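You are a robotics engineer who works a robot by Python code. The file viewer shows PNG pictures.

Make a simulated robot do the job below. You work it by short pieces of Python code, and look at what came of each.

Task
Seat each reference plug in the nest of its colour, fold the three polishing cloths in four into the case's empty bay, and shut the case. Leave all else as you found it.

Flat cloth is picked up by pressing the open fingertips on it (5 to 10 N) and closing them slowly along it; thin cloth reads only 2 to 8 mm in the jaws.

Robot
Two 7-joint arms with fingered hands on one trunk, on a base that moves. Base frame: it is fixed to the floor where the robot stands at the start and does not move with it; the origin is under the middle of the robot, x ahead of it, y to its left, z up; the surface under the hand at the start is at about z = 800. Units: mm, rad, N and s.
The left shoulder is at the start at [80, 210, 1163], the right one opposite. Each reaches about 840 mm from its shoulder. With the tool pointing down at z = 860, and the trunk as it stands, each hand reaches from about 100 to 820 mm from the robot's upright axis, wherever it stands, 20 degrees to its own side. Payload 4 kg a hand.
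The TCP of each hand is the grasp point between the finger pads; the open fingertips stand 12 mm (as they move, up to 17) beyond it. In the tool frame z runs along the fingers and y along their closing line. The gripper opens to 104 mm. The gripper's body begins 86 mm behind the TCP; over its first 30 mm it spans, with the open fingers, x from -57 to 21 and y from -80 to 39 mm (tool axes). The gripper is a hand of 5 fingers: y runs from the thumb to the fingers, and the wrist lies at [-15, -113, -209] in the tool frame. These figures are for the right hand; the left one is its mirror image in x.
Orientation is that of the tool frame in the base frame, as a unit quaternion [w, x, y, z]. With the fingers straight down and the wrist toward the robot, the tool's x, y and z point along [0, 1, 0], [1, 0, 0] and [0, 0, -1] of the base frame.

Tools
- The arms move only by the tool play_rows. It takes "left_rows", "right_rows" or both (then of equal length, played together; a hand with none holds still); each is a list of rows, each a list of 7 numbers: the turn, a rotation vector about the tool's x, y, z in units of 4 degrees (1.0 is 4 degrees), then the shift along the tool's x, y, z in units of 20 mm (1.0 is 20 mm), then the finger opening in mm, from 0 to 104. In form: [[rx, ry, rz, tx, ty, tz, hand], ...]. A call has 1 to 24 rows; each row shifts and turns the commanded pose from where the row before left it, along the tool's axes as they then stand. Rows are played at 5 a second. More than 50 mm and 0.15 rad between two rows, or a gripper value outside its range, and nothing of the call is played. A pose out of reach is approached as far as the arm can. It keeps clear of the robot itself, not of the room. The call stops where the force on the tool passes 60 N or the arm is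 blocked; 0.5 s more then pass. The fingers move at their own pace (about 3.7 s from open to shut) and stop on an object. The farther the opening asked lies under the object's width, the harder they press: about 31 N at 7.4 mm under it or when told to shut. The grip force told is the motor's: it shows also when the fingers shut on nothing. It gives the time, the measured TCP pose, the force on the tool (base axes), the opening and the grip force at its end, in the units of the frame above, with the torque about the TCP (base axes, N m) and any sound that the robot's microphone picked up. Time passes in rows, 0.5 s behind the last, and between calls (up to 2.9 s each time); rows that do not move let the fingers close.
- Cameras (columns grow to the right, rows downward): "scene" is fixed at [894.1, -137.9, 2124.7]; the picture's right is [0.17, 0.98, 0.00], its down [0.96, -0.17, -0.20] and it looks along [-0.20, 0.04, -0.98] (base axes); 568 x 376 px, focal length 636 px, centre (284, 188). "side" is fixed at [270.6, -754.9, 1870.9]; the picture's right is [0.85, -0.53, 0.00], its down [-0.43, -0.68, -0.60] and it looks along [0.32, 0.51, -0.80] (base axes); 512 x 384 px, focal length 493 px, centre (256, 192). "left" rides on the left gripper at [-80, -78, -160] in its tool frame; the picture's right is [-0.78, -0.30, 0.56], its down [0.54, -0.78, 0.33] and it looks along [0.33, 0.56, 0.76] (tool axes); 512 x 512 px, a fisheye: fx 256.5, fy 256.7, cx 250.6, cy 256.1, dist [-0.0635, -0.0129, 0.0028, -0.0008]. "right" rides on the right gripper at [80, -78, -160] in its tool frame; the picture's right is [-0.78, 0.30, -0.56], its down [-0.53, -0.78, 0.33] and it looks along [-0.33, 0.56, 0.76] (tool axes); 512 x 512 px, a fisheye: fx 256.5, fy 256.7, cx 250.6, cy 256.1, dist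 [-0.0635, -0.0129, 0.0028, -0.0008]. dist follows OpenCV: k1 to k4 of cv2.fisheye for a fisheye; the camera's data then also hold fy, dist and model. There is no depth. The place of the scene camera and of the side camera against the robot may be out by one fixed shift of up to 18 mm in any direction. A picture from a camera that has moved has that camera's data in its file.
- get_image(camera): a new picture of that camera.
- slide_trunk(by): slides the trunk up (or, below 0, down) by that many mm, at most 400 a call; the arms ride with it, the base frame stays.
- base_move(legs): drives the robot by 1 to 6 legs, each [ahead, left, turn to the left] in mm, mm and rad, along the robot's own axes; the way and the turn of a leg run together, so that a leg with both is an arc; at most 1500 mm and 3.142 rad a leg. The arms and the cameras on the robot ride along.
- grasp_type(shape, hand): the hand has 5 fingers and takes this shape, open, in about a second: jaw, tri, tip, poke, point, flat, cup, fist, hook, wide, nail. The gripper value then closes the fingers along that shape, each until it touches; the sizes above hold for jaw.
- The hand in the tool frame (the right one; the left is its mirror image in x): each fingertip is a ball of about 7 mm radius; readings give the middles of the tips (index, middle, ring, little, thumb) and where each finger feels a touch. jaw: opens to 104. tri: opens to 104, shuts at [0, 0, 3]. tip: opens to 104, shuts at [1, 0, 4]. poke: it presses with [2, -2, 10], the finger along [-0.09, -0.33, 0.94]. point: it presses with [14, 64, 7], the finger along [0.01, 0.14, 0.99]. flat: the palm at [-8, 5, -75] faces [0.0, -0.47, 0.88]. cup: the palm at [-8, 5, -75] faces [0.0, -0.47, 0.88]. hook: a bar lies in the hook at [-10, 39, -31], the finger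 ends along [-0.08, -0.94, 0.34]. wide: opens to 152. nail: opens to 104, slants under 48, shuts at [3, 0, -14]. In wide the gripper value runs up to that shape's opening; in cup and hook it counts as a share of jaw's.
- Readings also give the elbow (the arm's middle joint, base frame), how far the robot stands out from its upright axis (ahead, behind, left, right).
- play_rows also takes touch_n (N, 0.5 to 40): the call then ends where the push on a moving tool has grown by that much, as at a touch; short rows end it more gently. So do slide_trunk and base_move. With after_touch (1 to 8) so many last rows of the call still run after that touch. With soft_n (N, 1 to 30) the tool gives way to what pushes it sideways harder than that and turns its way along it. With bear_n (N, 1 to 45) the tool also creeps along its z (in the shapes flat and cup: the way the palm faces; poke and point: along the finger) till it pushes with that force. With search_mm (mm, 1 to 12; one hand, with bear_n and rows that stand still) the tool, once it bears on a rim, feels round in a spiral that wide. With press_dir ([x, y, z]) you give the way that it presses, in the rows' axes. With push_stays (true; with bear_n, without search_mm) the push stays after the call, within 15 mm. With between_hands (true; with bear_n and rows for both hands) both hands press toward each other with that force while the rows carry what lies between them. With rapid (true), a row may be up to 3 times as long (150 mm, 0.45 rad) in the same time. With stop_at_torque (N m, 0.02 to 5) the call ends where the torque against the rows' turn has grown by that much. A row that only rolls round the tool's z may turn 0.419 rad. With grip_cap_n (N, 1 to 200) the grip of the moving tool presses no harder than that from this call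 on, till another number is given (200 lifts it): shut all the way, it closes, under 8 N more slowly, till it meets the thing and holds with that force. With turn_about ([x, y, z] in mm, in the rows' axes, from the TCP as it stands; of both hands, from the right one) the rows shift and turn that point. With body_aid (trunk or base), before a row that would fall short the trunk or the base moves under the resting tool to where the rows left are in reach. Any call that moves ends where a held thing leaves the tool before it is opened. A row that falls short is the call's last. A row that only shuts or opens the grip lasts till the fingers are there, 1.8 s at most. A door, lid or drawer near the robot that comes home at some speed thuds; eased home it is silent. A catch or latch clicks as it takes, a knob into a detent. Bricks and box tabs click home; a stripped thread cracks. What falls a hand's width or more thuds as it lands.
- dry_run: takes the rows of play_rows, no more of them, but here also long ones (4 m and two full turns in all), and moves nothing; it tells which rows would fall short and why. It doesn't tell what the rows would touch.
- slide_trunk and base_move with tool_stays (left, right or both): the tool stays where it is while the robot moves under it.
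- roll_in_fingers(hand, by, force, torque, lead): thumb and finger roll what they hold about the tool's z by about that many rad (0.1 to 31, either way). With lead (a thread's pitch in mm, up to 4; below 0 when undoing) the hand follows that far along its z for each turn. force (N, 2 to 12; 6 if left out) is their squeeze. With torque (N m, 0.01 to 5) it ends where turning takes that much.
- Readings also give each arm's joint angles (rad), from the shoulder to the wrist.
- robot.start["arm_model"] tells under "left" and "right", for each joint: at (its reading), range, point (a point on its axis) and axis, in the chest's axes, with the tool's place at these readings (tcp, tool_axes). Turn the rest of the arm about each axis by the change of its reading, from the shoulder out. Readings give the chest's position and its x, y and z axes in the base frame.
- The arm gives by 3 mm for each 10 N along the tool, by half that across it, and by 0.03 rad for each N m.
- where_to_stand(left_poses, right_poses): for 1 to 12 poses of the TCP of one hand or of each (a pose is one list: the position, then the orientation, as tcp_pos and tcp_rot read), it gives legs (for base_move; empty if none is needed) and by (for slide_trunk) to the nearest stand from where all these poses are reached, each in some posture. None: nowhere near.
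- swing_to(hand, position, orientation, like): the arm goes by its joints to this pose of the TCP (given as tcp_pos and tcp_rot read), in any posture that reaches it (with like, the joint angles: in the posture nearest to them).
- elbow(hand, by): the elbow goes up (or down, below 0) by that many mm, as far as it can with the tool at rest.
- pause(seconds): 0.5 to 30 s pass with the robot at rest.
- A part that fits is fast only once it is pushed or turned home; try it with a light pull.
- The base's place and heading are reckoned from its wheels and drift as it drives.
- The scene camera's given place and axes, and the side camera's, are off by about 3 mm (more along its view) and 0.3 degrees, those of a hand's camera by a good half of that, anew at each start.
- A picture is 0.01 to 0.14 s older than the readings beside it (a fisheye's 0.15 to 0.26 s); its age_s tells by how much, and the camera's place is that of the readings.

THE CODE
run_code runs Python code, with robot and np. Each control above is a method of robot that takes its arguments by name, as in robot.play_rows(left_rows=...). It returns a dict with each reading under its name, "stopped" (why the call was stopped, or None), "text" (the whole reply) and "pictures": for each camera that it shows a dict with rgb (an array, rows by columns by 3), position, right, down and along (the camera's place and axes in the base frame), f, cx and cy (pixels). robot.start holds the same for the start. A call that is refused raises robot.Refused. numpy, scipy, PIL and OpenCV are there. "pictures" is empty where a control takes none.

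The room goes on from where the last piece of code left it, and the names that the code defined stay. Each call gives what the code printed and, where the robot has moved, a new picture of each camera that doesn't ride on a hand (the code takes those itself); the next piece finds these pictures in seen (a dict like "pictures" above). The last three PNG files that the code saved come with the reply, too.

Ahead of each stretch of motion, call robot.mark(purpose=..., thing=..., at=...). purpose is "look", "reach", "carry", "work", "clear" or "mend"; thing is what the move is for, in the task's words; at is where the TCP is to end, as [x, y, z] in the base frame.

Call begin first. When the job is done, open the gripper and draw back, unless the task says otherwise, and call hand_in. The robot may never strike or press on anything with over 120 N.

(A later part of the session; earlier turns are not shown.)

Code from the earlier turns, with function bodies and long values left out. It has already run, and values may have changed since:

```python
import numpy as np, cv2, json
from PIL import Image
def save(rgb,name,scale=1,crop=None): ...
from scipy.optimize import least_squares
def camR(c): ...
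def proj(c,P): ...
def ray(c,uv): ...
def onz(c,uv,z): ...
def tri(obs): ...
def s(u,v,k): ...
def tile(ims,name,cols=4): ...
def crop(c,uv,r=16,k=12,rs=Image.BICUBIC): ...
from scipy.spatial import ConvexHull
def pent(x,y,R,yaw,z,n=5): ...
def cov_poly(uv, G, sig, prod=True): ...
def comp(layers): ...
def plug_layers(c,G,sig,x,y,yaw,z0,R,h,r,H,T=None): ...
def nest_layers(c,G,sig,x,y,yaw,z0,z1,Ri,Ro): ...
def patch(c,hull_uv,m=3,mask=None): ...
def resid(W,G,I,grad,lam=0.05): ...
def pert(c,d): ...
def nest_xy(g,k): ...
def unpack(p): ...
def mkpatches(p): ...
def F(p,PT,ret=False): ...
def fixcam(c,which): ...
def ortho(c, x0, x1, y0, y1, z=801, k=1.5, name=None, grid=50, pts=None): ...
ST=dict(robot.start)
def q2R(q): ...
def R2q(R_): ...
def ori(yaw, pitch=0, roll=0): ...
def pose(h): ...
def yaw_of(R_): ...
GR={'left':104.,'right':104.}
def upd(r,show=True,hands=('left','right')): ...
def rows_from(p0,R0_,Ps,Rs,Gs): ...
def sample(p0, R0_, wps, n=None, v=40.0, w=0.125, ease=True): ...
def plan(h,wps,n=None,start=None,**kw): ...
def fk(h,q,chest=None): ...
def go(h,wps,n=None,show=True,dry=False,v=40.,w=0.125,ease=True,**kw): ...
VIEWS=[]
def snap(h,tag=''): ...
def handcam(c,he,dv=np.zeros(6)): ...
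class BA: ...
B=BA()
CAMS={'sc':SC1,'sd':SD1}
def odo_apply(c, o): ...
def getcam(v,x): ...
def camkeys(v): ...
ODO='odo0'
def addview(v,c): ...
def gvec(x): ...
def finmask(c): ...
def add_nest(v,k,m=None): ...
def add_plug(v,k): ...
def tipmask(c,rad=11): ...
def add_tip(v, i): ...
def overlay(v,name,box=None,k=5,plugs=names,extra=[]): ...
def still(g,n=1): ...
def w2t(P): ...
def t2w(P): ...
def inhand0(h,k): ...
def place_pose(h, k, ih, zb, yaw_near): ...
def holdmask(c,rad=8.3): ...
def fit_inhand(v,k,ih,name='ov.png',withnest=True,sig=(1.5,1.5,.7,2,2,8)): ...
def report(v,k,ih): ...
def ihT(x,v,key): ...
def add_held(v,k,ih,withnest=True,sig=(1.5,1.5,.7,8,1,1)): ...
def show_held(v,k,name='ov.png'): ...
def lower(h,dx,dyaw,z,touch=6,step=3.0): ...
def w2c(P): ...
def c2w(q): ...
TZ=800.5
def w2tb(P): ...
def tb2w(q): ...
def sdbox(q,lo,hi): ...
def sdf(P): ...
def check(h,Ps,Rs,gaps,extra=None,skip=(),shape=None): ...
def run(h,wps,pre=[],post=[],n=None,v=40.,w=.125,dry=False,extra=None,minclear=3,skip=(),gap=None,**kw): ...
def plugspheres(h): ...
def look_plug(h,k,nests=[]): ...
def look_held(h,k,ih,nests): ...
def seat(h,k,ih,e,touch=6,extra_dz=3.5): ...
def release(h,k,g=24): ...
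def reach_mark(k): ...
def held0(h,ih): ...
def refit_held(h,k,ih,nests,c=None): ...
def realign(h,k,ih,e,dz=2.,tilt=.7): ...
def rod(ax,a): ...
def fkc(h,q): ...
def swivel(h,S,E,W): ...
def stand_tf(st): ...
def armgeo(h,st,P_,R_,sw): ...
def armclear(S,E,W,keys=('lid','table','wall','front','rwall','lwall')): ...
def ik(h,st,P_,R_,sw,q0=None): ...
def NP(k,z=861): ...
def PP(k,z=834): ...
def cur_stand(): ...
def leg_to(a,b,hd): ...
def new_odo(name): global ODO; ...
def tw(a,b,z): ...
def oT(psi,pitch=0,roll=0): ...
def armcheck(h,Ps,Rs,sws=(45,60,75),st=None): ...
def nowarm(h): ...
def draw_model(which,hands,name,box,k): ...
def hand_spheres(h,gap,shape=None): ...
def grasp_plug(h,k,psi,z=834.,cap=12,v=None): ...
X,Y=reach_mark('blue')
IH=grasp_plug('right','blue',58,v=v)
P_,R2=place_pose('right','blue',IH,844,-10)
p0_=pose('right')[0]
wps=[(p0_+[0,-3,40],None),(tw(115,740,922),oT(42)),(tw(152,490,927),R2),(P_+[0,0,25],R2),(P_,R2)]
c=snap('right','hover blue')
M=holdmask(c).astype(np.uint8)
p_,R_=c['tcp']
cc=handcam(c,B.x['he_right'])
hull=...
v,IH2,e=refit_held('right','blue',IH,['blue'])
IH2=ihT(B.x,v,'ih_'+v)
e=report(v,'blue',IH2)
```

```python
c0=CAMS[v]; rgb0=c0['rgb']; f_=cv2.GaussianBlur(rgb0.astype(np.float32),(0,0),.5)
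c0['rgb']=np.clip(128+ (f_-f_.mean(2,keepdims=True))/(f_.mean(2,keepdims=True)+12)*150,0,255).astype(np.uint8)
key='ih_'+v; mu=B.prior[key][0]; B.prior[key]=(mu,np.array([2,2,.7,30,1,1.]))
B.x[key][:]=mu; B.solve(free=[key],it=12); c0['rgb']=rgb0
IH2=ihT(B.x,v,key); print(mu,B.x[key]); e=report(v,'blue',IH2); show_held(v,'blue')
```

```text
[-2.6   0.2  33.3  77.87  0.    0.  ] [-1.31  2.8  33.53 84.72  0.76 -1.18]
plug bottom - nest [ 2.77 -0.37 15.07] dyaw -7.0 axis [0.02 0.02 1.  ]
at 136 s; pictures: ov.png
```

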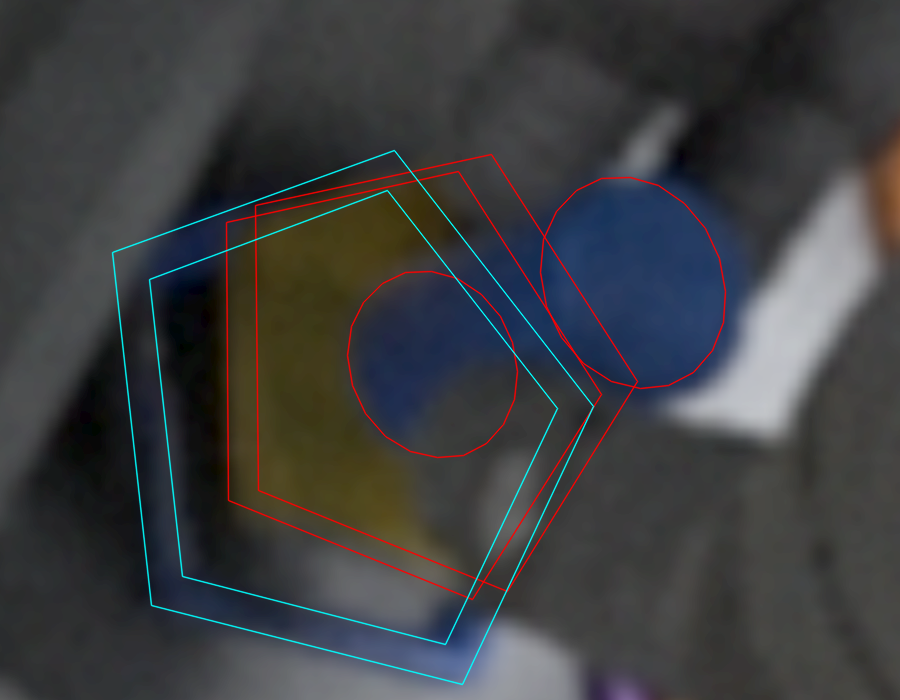

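```python
cc=handcam(c0,B.x['he_right']); p_,R_=c0['tcp']; a_,b_=ihT(B.x,v,key); uv0=proj(cc,R_.apply(b_.apply([0,0,10])+a_)+p_)[0]
org=np.array([int((uv0[0]-45)*10),int((uv0[1]-35)*10)]); px=lambda q:(np.array(q)+org+.5)/10-.5
def ff(d):
    x={key:np.array([d[0],d[1],33.3,d[2],0,0])}; a_,b_=ihT(x,v,key); T=lambda P:proj(cc,R_.apply(b_.apply(P)+a_)+p_)
    bt=T(pent(0,0,21.3,0,0)); tp=T(pent(0,0,21.3,0,6))
    def dist(poly,q): E=ConvexHull(poly).equations; return (E[:,:2]@q+E[:,2]).max()
    al=np.vstack([bt,tp])
    return np.r_[min((u-px((225,237)) for u in bt),key=np.linalg.norm),min((u-px((238,526)) for u in bt),key=np.linalg.norm),dist(al,px((430,172))),dist(al,px((450,586))),dist(al,px((300,205))),dist(al,px((229,380)))]
r_=least_squares(ff,[-1.3,2,82]); print(r_.x,r_.fun)
B.x[key][:]=[r_.x[0],r_.x[1],33.3,r_.x[2],0,0]; IH2=ihT(B.x,v,key); e=report(v,'blue',IH2); show_held(v,'blue')
```

```text
[-2.18  2.56 80.85] [-0.24 -0.15  0.31 -0.14 -0.49 -0.71  0.11  0.29]
plug bottom - nest [ 2.37 -1.19 15.3 ] dyaw -3.1 axis [0. 0. 1.]
at 136 s; pictures: ov.png
```

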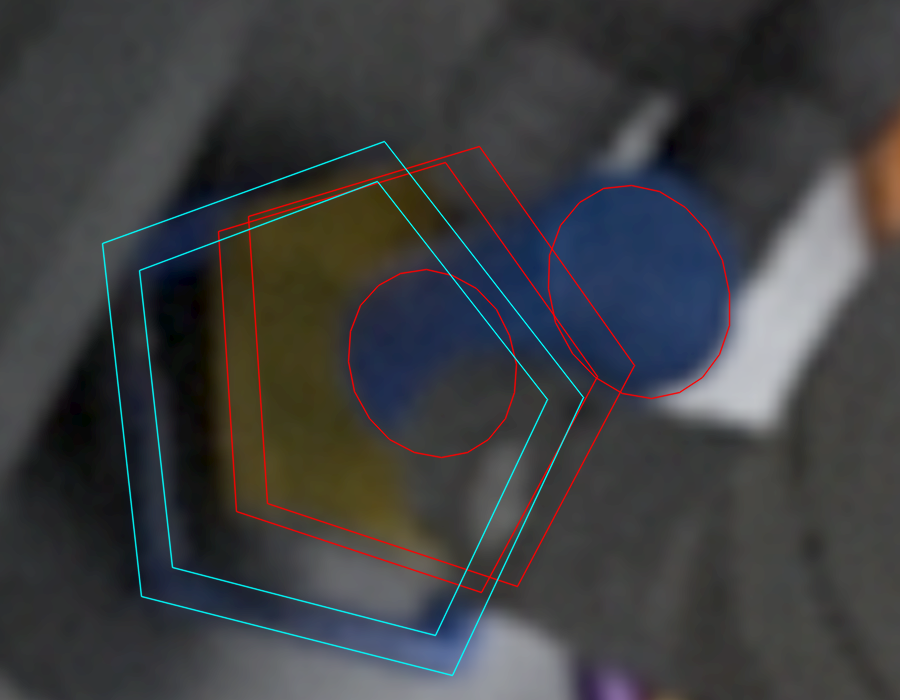

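```python
e=(e[0]+[0,0.3,0],e[1]); seat('right','blue',IH2,e)
```

```text
clear {'front': (5.9, 5, (0, -39, -30)), 'div': (8.5, 5, (7, 23, -10))} open {'front': (1.4, 0, (0, -32, -12)), 'div': (8.1, 0, (7, 30, -10))}
t 137.8 stopped: stopped in row 6 (right hand): the force on the tool changed by as much as was asked; the commanded pose now lies on the row's line, as far along as the tool got
  right [577.8 -89.3 861.1] yaw -7.5 z [ 0.01 -0.   -1.  ] F [0.6, -0.7, 2.5] gap 11.5 grip 12.4 elbow [184.0, -175.0, 1147.0]
    right_touch : [[3.8, 7.6, 3.2], [-6.7, 9.2, 2.5], None, None, [-0.8, -7.1, 3.0]]
    right joints allow a turn about the tool's z of : [2.443, -0.175]
    stopped in row 6 (right hand) : the force on the tool changed by as much as was asked; the commanded pose now lies on the row's line, as far along as the tool got
expected seat z 861.2, got 861.1 xy err [ 0.82 -0.75]
at 138 s; pictures: scene, side, seat.png
```

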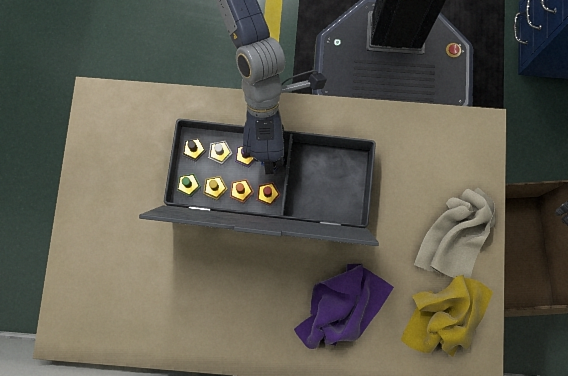

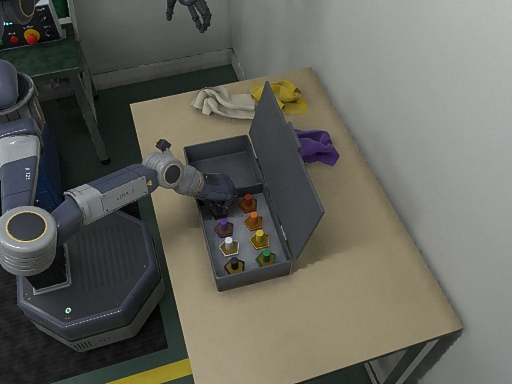

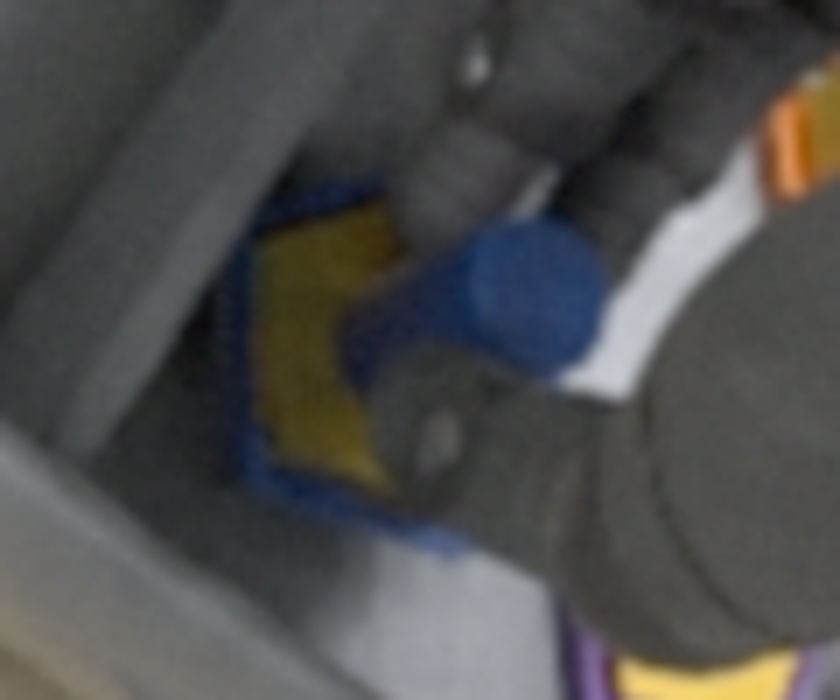

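```python
def wcam(c):
    if 'hand' in c: return odo_apply(handcam(c,B.x['he_'+c['hand']]),B.x[c.get('odo',ODO)])
    return c
def fixed(which):
    c=getcam('sc' if which=='scene' else 'sd',B.x); c=dict(c); c['rgb']=robot.get_image(camera=which)['pictures'][which]['rgb']; return c
_snap=snap
def snap(h,tag=''):
    c=_snap(h,tag); c['odo']=ODO; return c
def top(c,a0,a1,b0,b1,z=802,k=2.5,name=None,grid=50,pts=(),gam=.85):
    A,Bb=np.meshgrid(np.arange(a1,a0,-1/k),np.arange(b1,b0,-1/k),indexing='ij')
    uv=proj(c,tb2w(np.stack([A.ravel(),Bb.ravel(),np.full(A.size,z)],1))).astype(np.float32)
    im=cv2.remap(c['rgb'],uv[:,0].reshape(A.shape),uv[:,1].reshape(A.shape),cv2.INTER_CUBIC)
    im=np.ascontiguousarray((255*(im/255.)**gam).astype(np.uint8))
    for a in np.arange(np.ceil(a0/grid)*grid,a1,grid):
        r_=int((a1-a)*k); cv2.putText(im,str(int(a)),(2,r_+4),0,.5,(255,255,255),1)
        for b in np.arange(np.ceil(b0/grid)*grid,b1,grid): cv2.drawMarker(im,(int((b1-b)*k),r_),(0,200,255),cv2.MARKER_CROSS,7,1)
    for b in np.arange(np.ceil(b0/grid)*grid,b1,grid): cv2.putText(im,str(int(b)),(int((b1-b)*k)-15,14),0,.5,(255,255,255),1)
    for q in pts: cv2.circle(im,(int((b1-q[1])*k),int((a1-q[0])*k)),int(7*k),(255,0,0),1)
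    im=Image.fromarray(im)
    if name: im.save(name)
    return im
for i,c in enumerate(VIEWS): 
    if i>=16: print(i,c['hand'],c['tag'],c.get('odo'))
byt=lambda h,t:[c for c in VIEWS if c['hand']==h and c['tag']==t][-1]
box=(130,430,690,950)
tile([top(fixed('scene'),*box),top(wcam(byt('left','wait')),*box),top(wcam(byt('left','stand3')),*box),top(wcam(byt('right','pre white')),*box)],'a.png',2)
box=(340,600,480,950)
tile([top(fixed('scene'),*box,k=3),top(wcam(byt('left','stand3')),*box,k=3)],'b.png',1)
```

```text
16 right stand2 odo1
17 left stand2 odo1
18 right pre purple odo1
19 right hover purple odo1
20 right seat purple None
21 right pre black odo1
22 right stand3 odo2
23 left stand3 odo2
24 right hover black odo2
25 right seat black None
26 right pre yellow odo2
27 left wait None
28 right hover yellow odo2
29 right seat yellow None
30 right pre white odo2
31 right hover white odo2
32 right seat white None
33 right pre blue odo2
34 right hover blue odo2
35 right seat blue None
at 138 s; pictures: a.png, b.png
```

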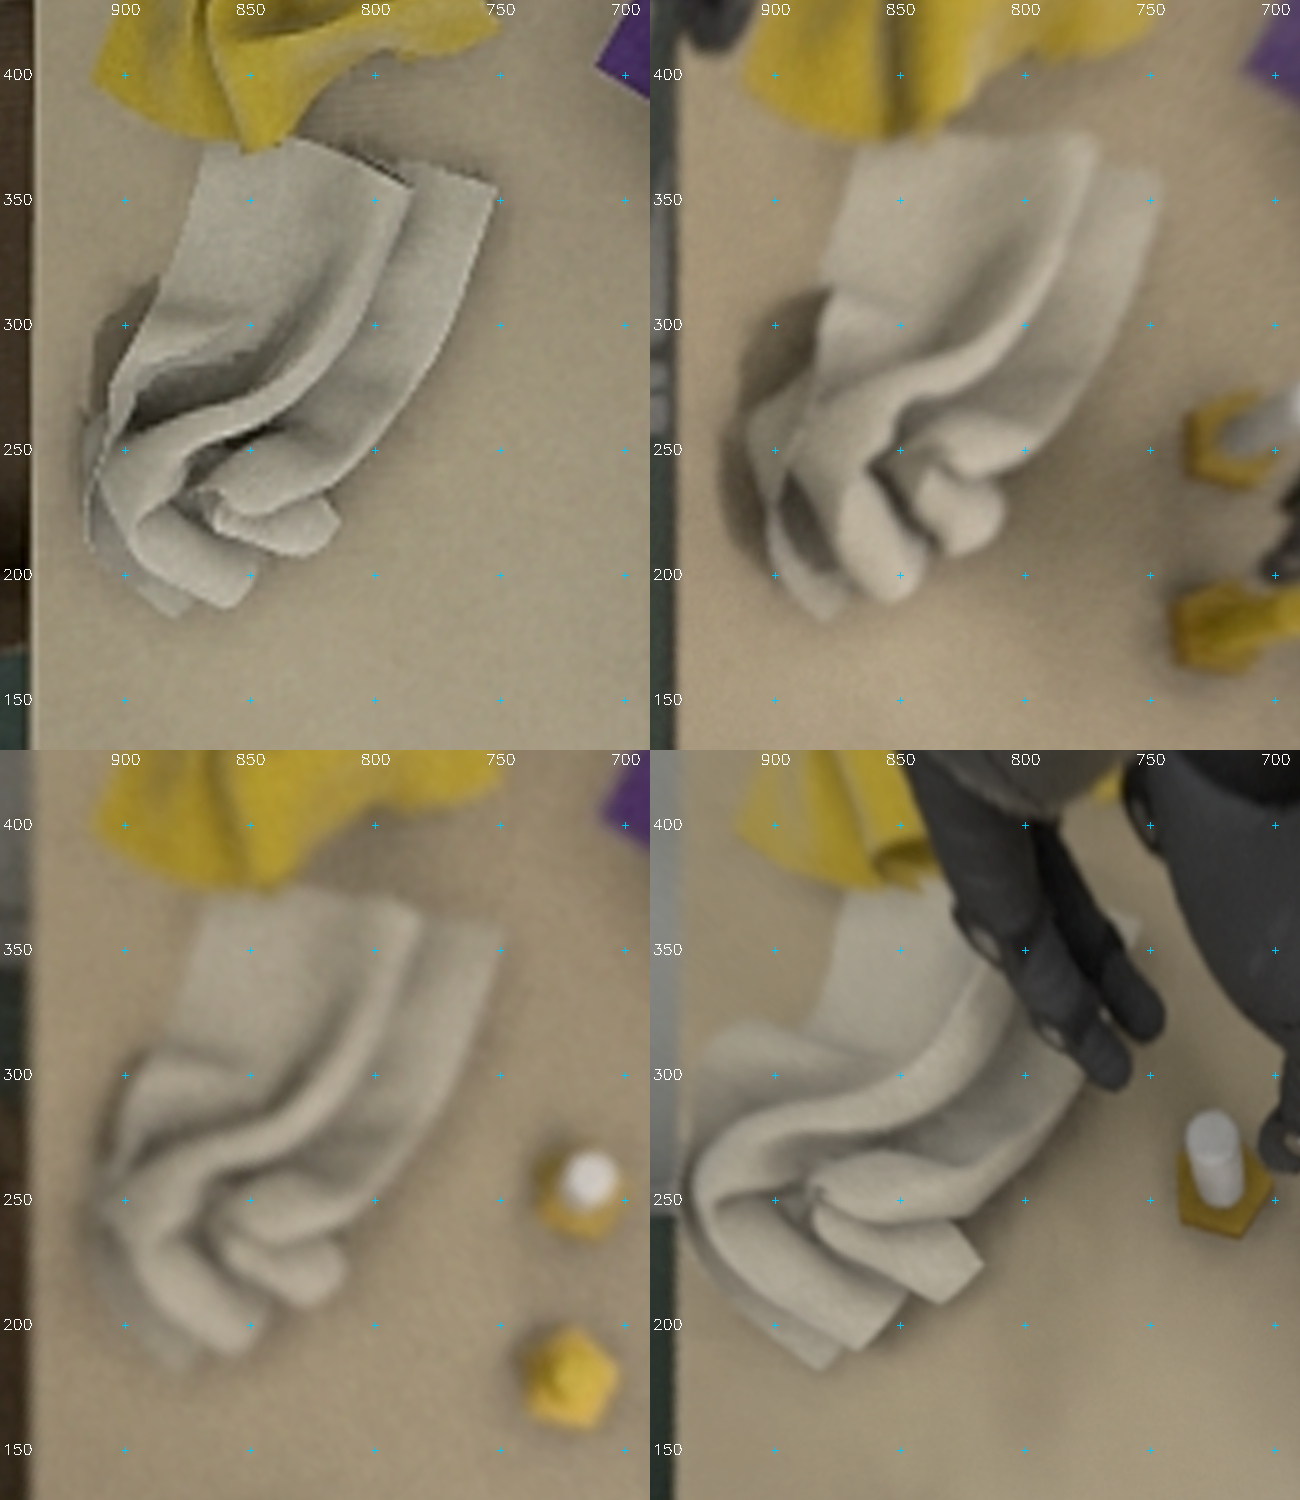

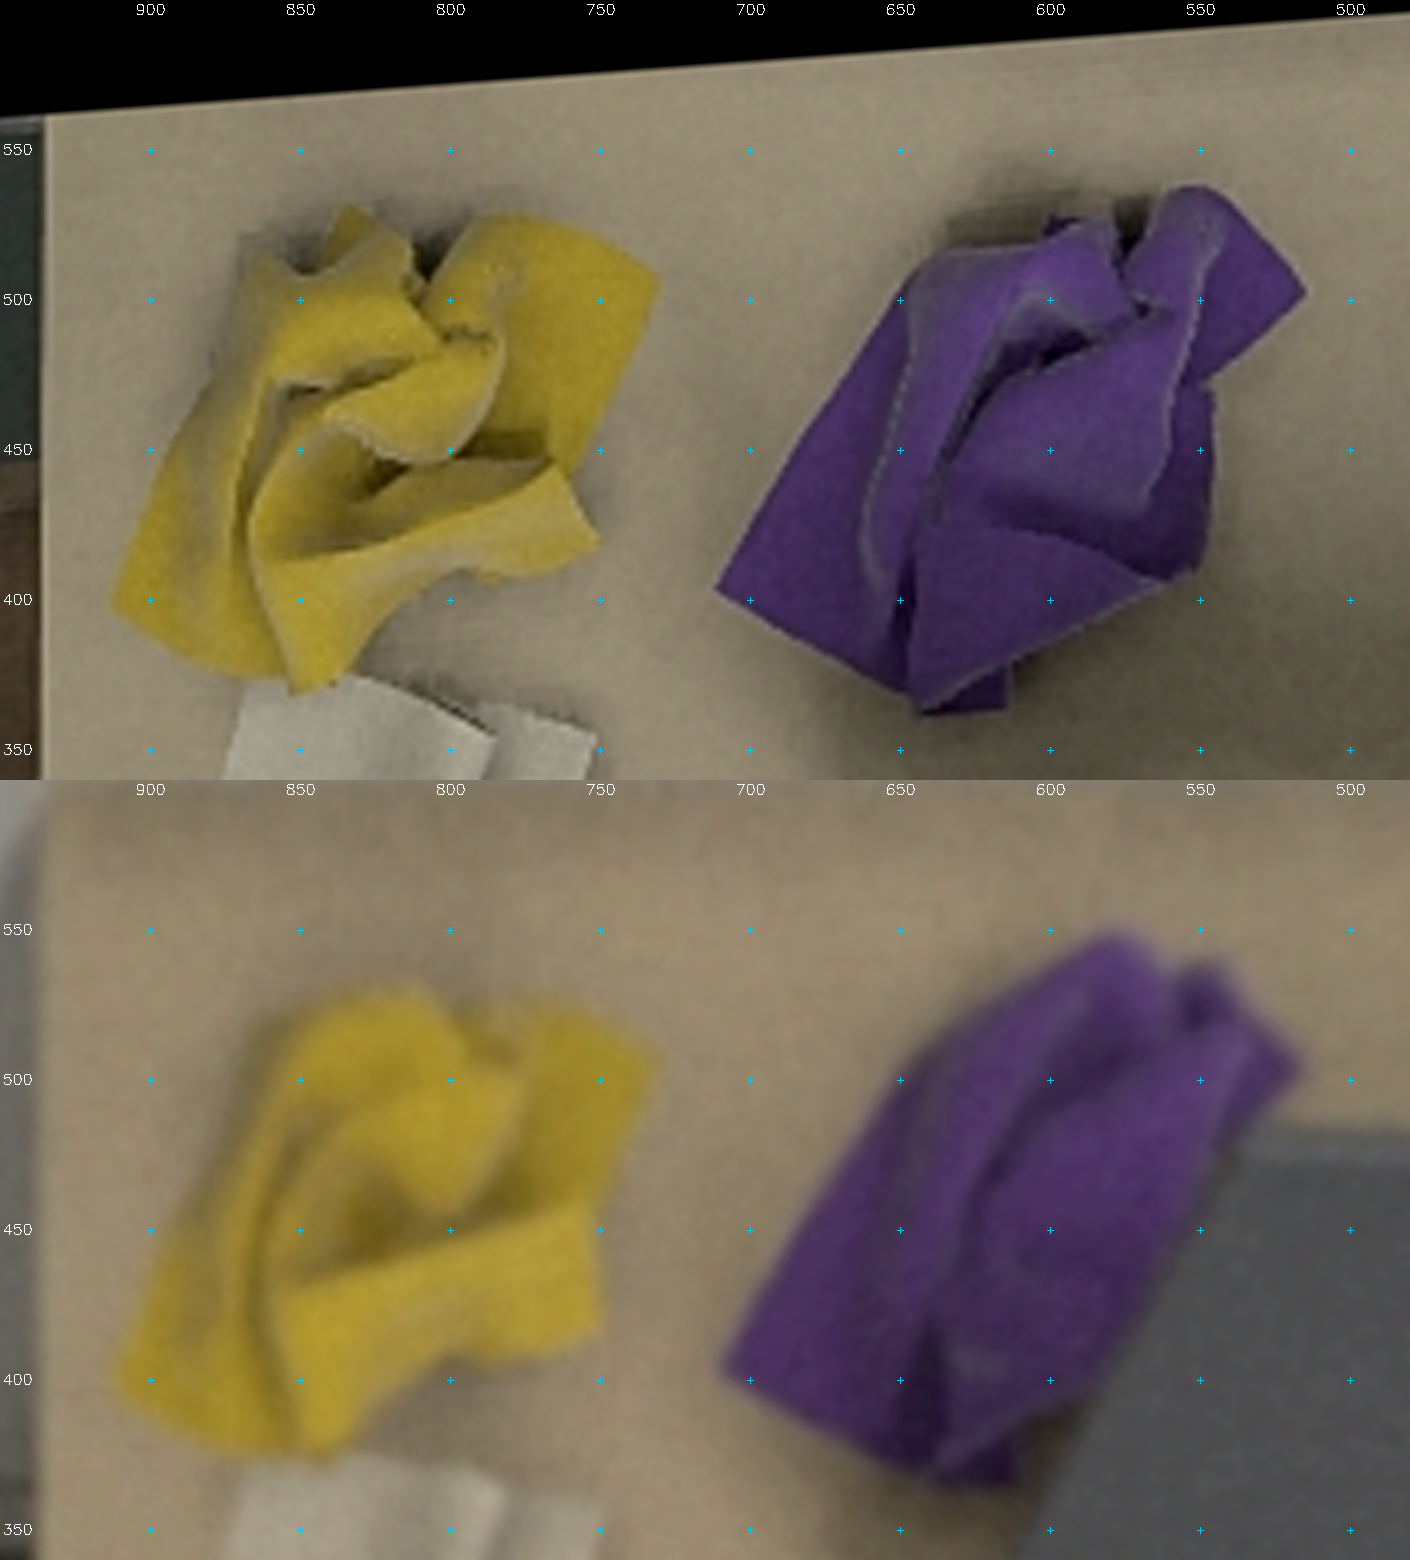

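```python
release('right','blue',22)
p0_=pose('right')[0]
run('right',[(p0_+[0,0,30],None,22),(tw(130,490,920),oT(15),36),(tw(70,590,945),oT(35),36)],minclear=1)
robot.mark(purpose='reach',thing='white polishing cloth',at=[float(x) for x in tw(353,858,812)])
leg=leg_to(-252,785,0); print(cur_stand(),leg); leg=[leg[0],0.,0.]
upd(robot.base_move(legs=[leg])); print(cur_stand())
upd(robot.grasp_type(shape='tri',hand='left'),hands=('left',)); print(ST['left_fingertips'])
c=snap('right','stand4'); save(c['rgb'],'R.png',2); c2=snap('left','stand4'); save(c2['rgb'],'L.png',2)
```

```text
t 139.3 stopped: None
  right [577.6 -88.6 860.3] yaw -7.5 z [ 0.01 -0.   -1.  ] F [0.1, 0.3, 2.4] gap 23.0 grip 0.1 elbow [184.0, -175.0, 1146.0]
    left_mean force : [-1.04, 1.37, -1.05]
    right_mean force : [0.24, -0.33, 2.7]
    right joints allow a turn about the tool's z of : [2.443, -0.175]
8 rows; clear {'front': (11.2, 0, (0, -30, -12)), 'div': (10.6, 0, (7, 18, 4))} | ['every row is in reach']
t 141.3 stopped: None
  right [527.8  71.5 946. ] yaw 21.0 z [-0.  0. -1.] F [-0.5, -0.7, 1.2] gap 36.4 grip 0.1 elbow [202.0, -176.0, 1207.0]
    right joints allow a turn about the tool's z of : [2.094, -3.665]
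  err [-1.08 -0.49  1.  ] [ 0.13  0.19 -0.14]
(np.float64(-297.8928884280461), np.float64(777.0423187733863), np.float64(0.19096571212840086), 0.5) [45.906107341538394, 7.881193810329544, -0.0033329804350562633]
t 142.8 stopped: None
  left [822.8 440.3 990.4] yaw -59.3 z [-0.  0. -1.] F [-0.7, 1.0, -0.9] gap 103.7 grip 0.0 elbow [571.0, 753.0, 1133.0]
  right [573.4  60.4 946.3] yaw 20.9 z [-0.  0. -1.] F [1.2, 0.7, 0.8] gap 36.4 grip 0.1 elbow [248.0, -187.0, 1207.0]
(np.float64(-256.97719885476005), np.float64(777.1219852185774), np.float64(0.13366993261531857), 0.5)
t 143.8 stopped: None
  left [823.8 440.2 990. ] yaw -59.3 z [-0.  0. -1.] F [-1.0, 0.5, -0.2] gap 102.2 grip 0.1 elbow [571.0, 753.0, 1133.0]
[[-7.2, 58.5, 3.0], [8.7, 58.5, 3.4], [24.9, -7.6, -53.4], [36.0, -8.9, -56.2], [0.4, -58.9, 1.3]]
at 144 s; pictures: scene, side, R.png, L.png
```

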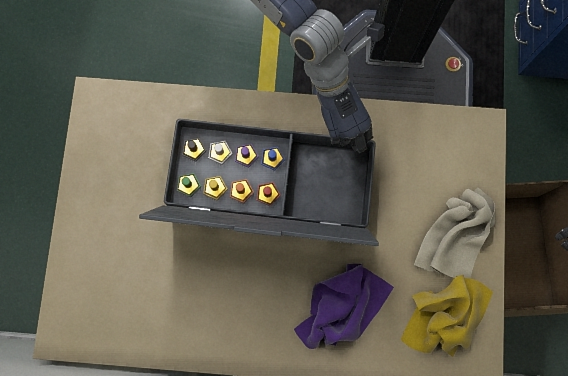

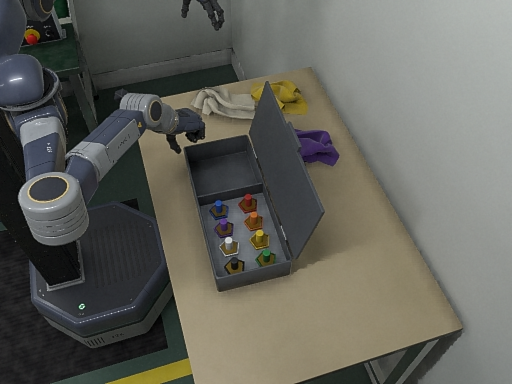

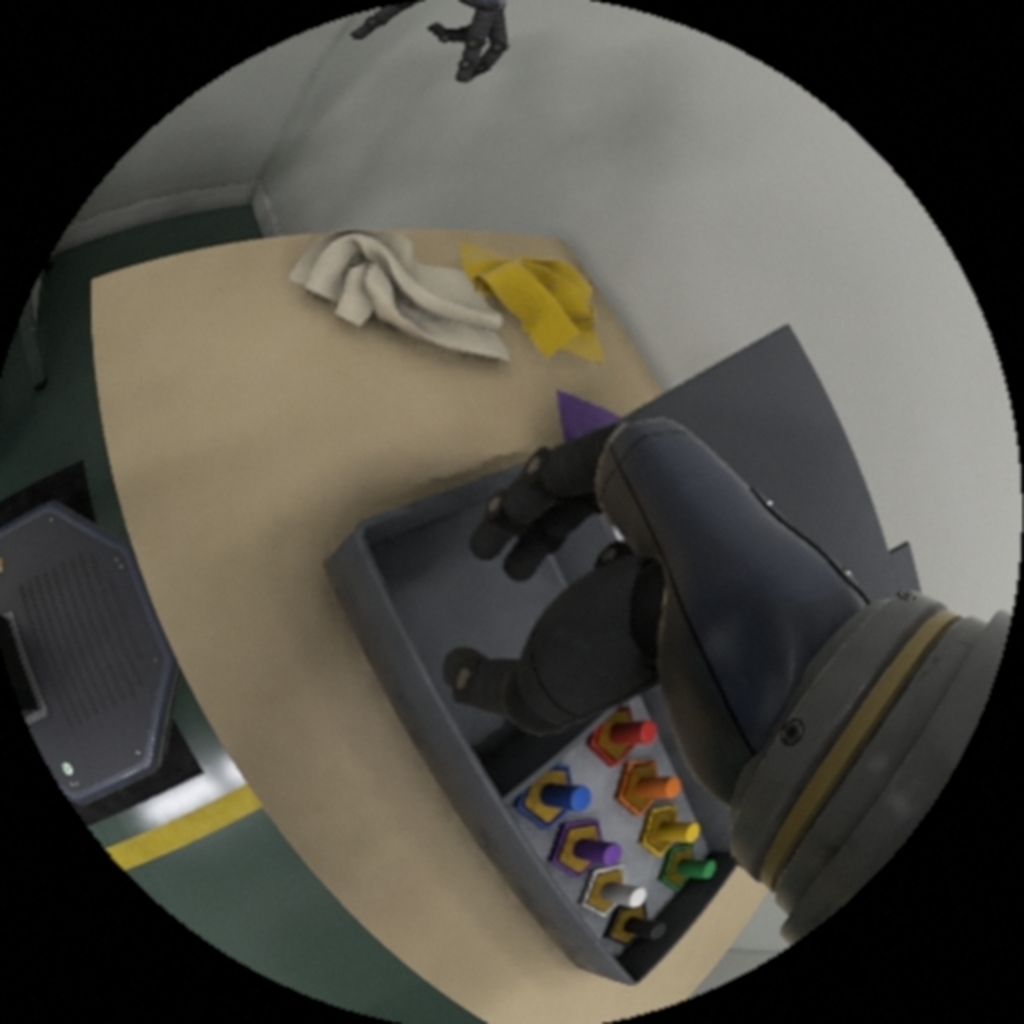

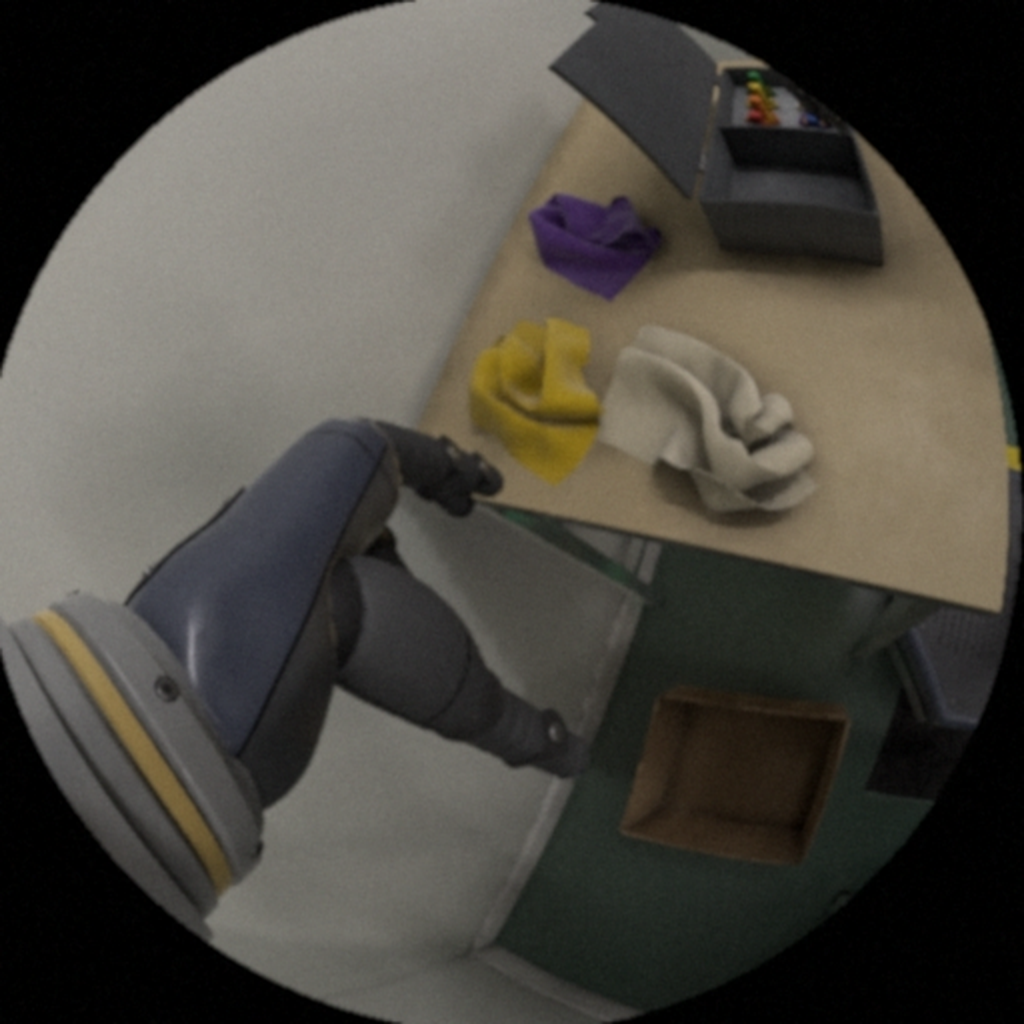

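```python
def wire(c,name,k=2.5,box=None,extra=()):
    im=cv2.resize(c['rgb'],None,fx=k,fy=k,interpolation=cv2.INTER_CUBIC); im=(255*(im/255.)**.8).astype(np.uint8)
    def line(Pq,col=(0,255,255)):
        Pq=np.array(Pq,float); Q=np.vstack([np.linspace(Pq[i],Pq[i+1],20) for i in range(len(Pq)-1)])
        cv2.polylines(im,[np.round((proj(c,Q)+.5)*k-.5).astype(np.int32)],False,col,1,cv2.LINE_AA)
    line(c2w([[-88,-118,870],[88,-118,870],[88,288,870],[-88,288,870],[-88,-118,870]])); line(c2w([[-88,-118,TZ],[-88,288,TZ],[88,288,TZ]]))
    line(c2w([[94,288,874],[141,289,1043],[141,-119,1044],[94,-119,874]]))
    line(tb2w([[0,300,TZ],[0,938,TZ],[600,938,TZ]]))
    for e_ in extra: line(e_,(255,0,0))
    im=Image.fromarray(im)
    if box: im=im.crop([int(b*k) for b in box])
    im.save(name)
wire(wcam(VIEWS[-2]),'a.png')
wps=[(tw(335,915,915),oT(-85),36),(tw(351,856,850),oT(-100),36)]
run('left',wps,v=30); print(nowarm('left'),ST['left_fingertips'])
c=snap('left','pre C2'); save(c['rgb'],'L.png',2.5)
top(wcam(c),280,440,760,940,k=6,name='b.png',grid=25,pts=[w2tb(t2w(pose('left')[1].apply(ST['left_fingertips'][i])+pose('left')[0])) for i in(0,1,4)])
```

```text
11 rows; clear {} | ['every row is in reach']
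t 146.3 stopped: None
  left [865.7 261.  849.4] yaw -114.0 z [ 0.  0. -1.] F [-0.8, 3.7, -0.7] gap 35.6 grip 0.0 elbow [678.0, 531.0, 1082.0]
    left joints allow a turn about the tool's z of : [0.175, -3.491]
  err [-0.56 -0.44 -0.6 ] [ 0.14  0.09 -0.1 ]
(74, {'lid': 275.0, 'table': 211.0, 'wall': 172.0, 'front': 397.0, 'rwall': 704.0, 'lwall': 335.0}) [[-8.6, 25.1, 4.1], [8.6, 25.3, 4.1], [24.8, -7.3, -54.7], [36.3, -8.2, -61.2], [-0.4, -25.9, 3.0]]
at 146 s; pictures: scene, side, a.png, L.png, b.png
```

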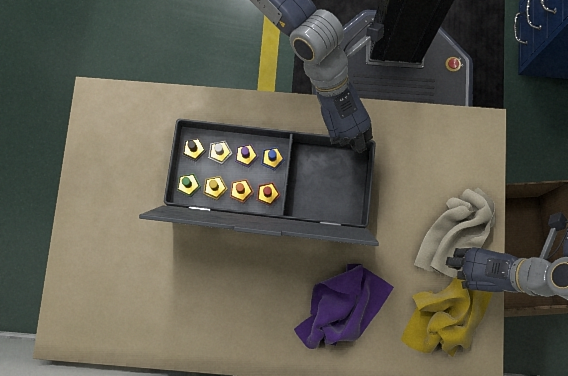

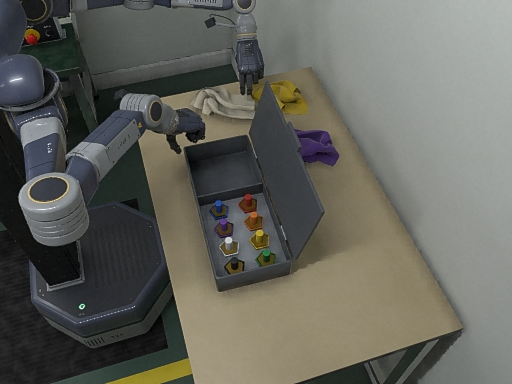

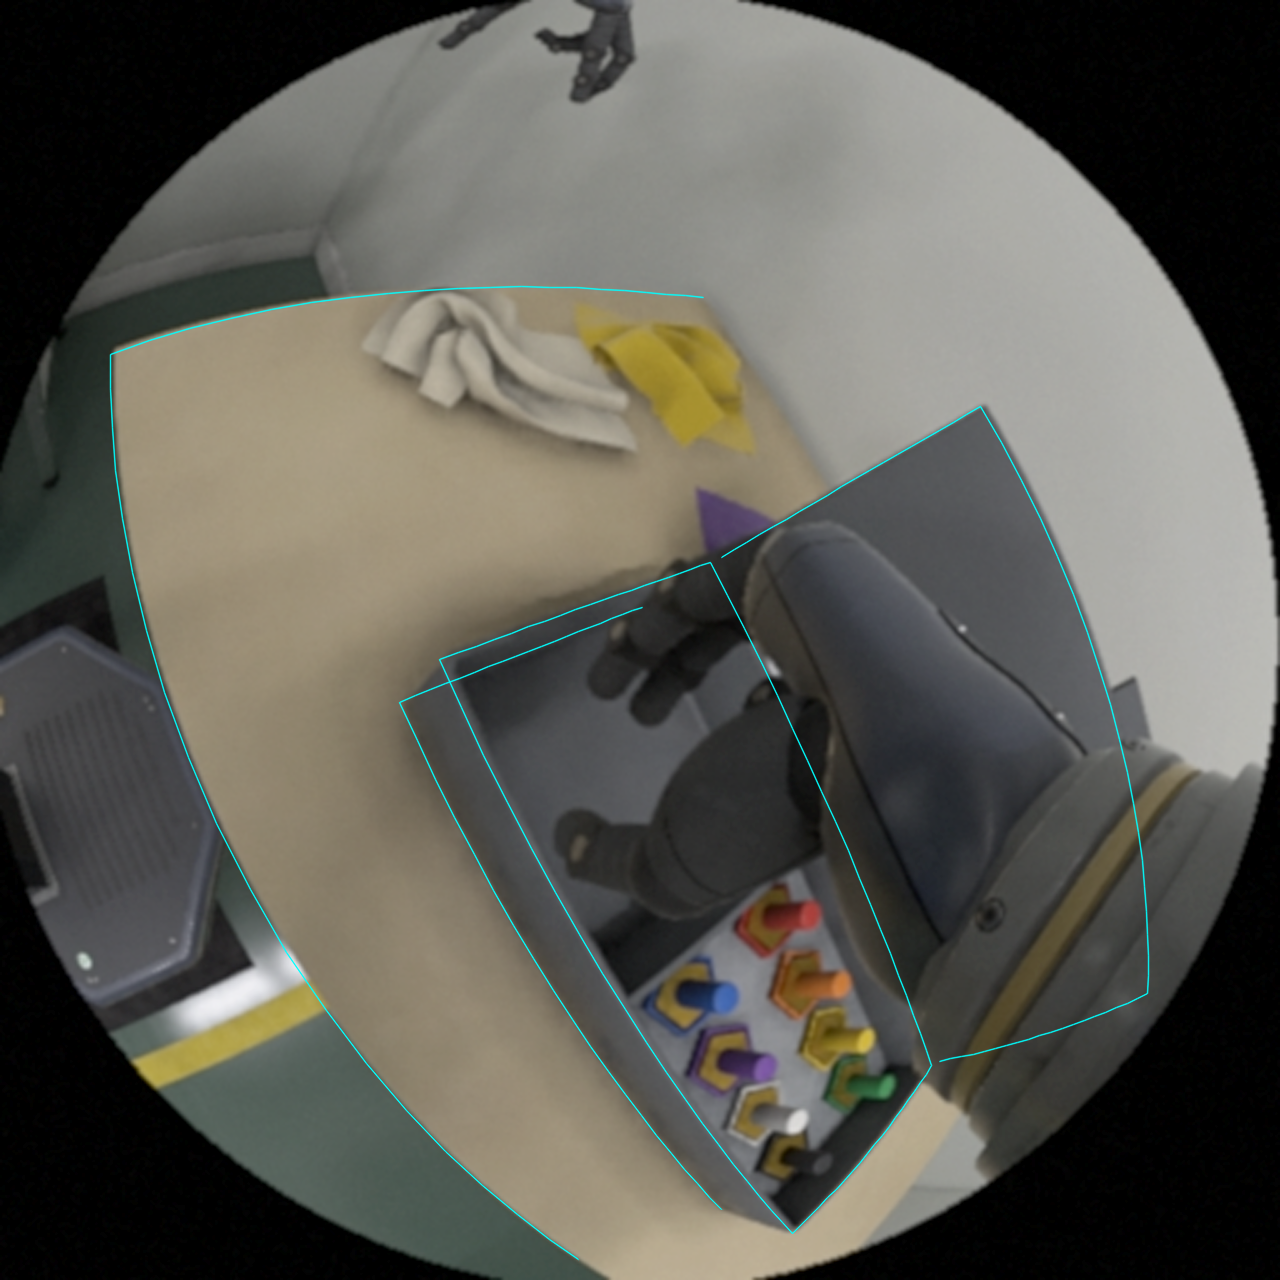

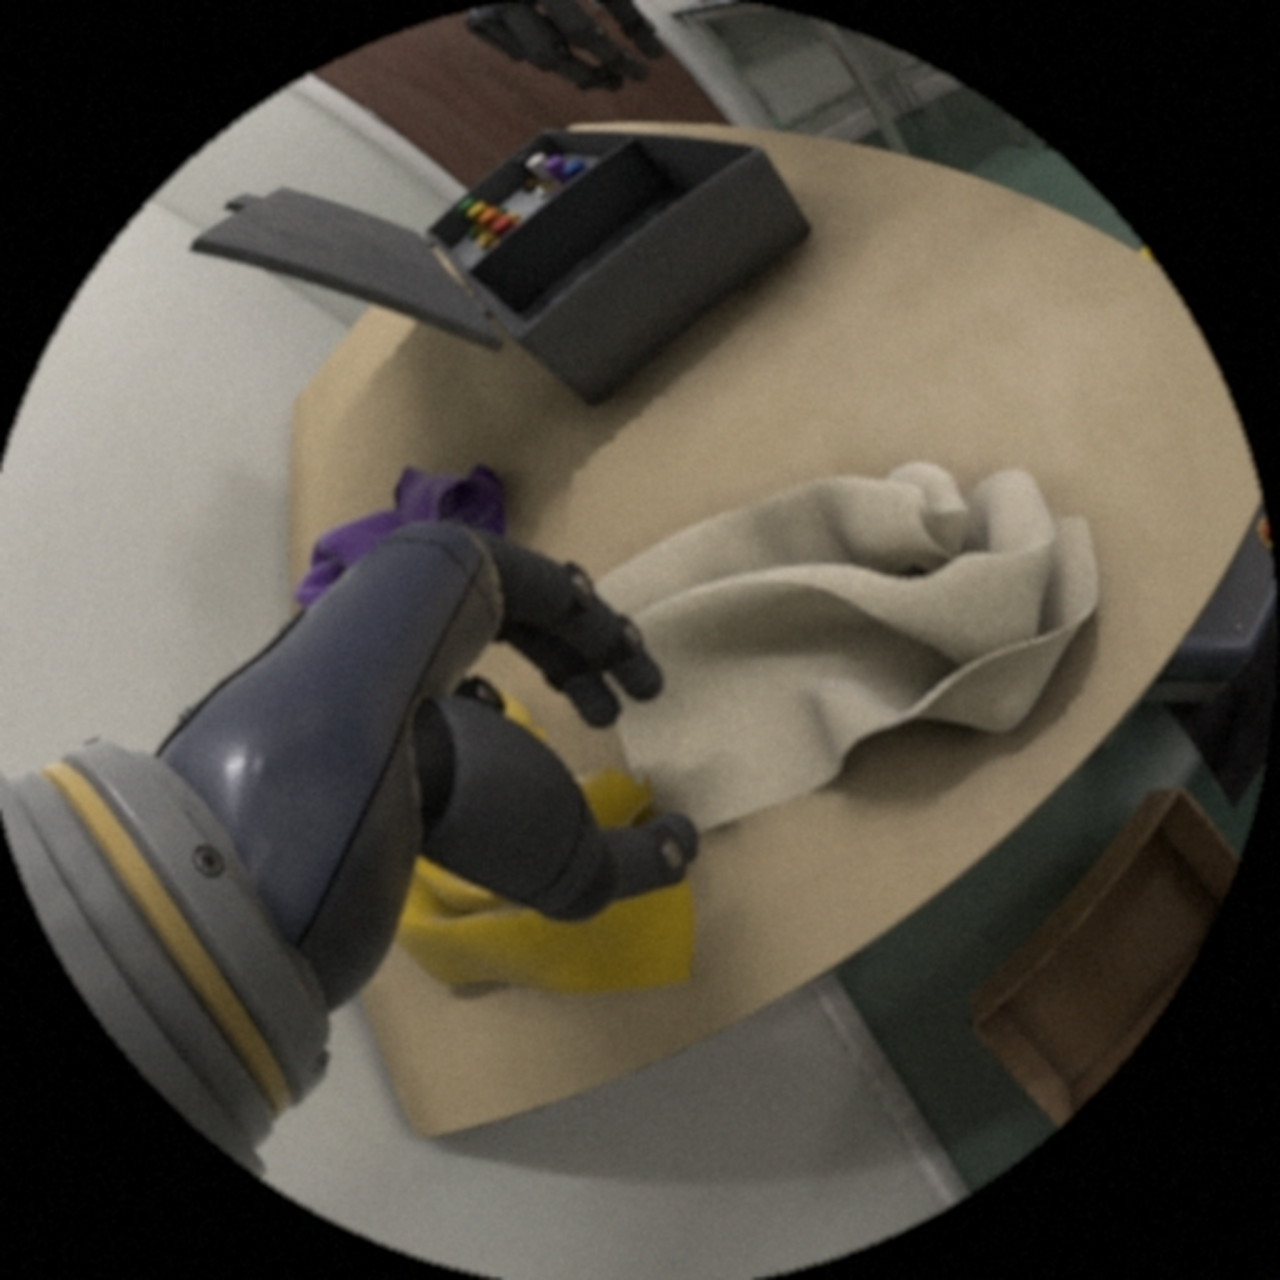

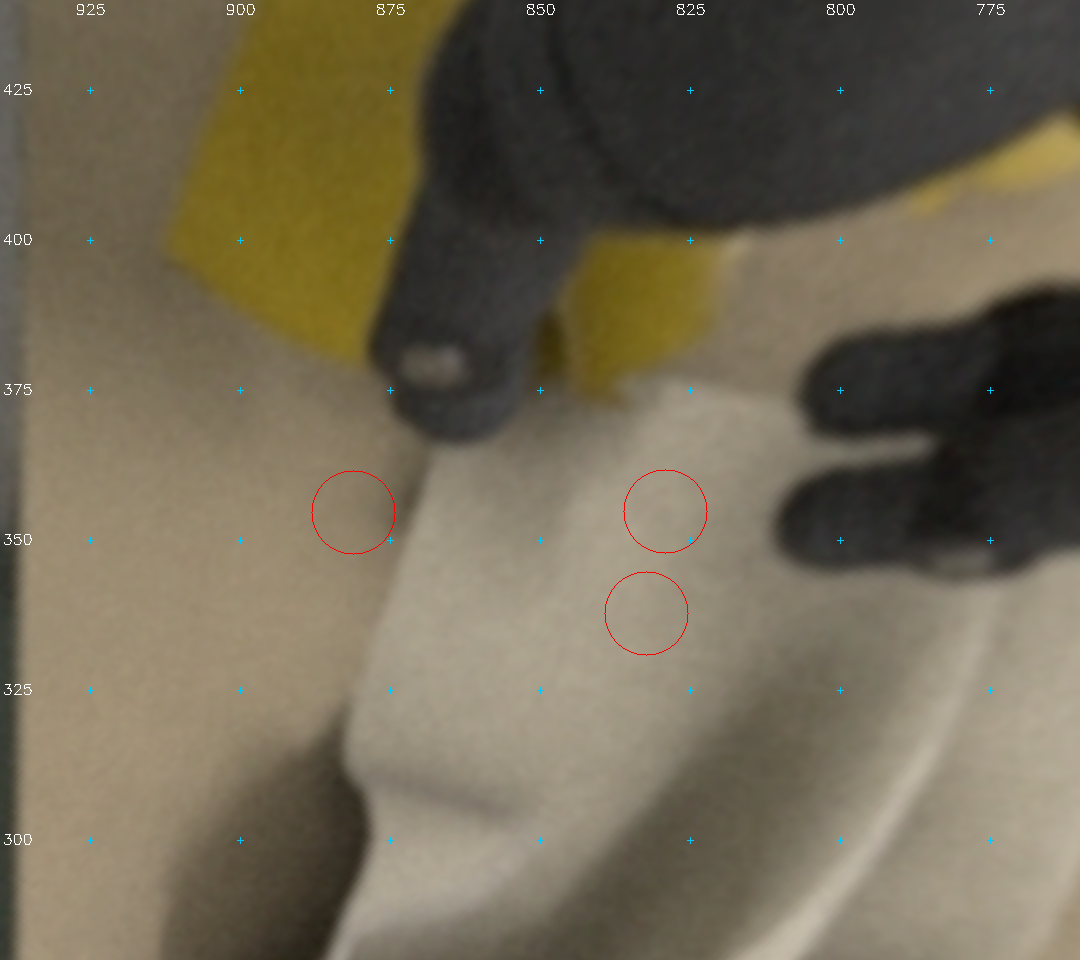

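```python
def tipsT(h): 
    p_,R_=pose(h); return w2tb(t2w(R_.apply(ST[h+'_fingertips'])+p_))
def touchdown(h,P_,R_,touch=5,zfast=822):
    p0_,R0_=pose(h); a=np.array([P_[0],P_[1],zfast]); Ps,Rs,_=sample(p0_,R0_,[(a,R_)],v=12,ease=False); Ps=list(Ps); Rs=[Rs[i] for i in range(len(Ps))]
    for z in np.arange(zfast-3,P_[2]-.1,-3): Ps.append(np.array([P_[0],P_[1],z])); Rs.append(R_)
    print('clear',check(h,Ps,Rs,[GR[h]]*len(Ps),skip=('table',)))
    return upd(robot.play_rows(**{h+'_rows':rows_from(p0_,R0_,Ps,Rs,[GR[h]]*len(Ps))},touch_n=touch),hands=(h,))
def pinch(h,bear=6,cap=25,step=4):
    gs=list(np.arange(GR[h]-step,11,-step))+[0,0]
    r=robot.play_rows(**{h+'_rows':still(GR[h],2)+[[0,0,0,0,0,0,float(g)] for g in gs]},bear_n=bear,grip_cap_n=cap); GR[h]=0; upd(r,hands=(h,)); print(ST[h+'_fingertips'])
touchdown('left',tw(356,854,805),oT(-100)); print(tipsT('left'))
c=snap('left','touch C2'); save(c['rgb'],'a.png',5,(190,220,380,400))
pinch('left')
c=snap('left','pinch C2'); save(c['rgb'],'b.png',5,(190,220,380,400))
```

```text
clear {}
t 149.0 stopped: stopped in row 8 (left hand): the force on the tool changed by as much as was asked; the commanded pose now lies on the row's line, as far along as the tool got
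  left [870.9 258.  813. ] yaw -114.4 z [ 0.  0. -1.] F [-0.7, 1.2, 0.7] gap 36.0 grip 0.1 elbow [675.0, 507.0, 1069.0]
    left joints allow a turn about the tool's z of : [0.175, -3.316]
    stopped in row 8 (left hand) : the force on the tool changed by as much as was asked; the commanded pose now lies on the row's line, as far along as the tool got
[[343.41 830.63 808.85]
 [360.53 827.54 809.05]
 [382.05 856.45 867.7 ]
 [393.52 855.27 874.2 ]
 [360.56 879.36 810.05]]
t 152.7 stopped: None
  left [871.1 257.2 811.5] yaw -114.4 z [ 0. -0. -1.] F [0.9, 1.5, 5.8] gap 6.5 grip 24.6 elbow [674.0, 505.0, 1068.0]
    left_mean force : [-0.4, 1.39, 5.37]
    right_mean force : [0.49, 0.68, -0.29]
    left joints allow a turn about the tool's z of : [0.175, -3.316]
[[-8.5, 9.6, 2.9], [9.0, 3.0, -0.3], [25.4, -5.9, -64.4], [37.1, -5.8, -69.8], [-0.3, -1.0, -1.4]]
at 153 s; pictures: scene, side, a.png, b.png
```

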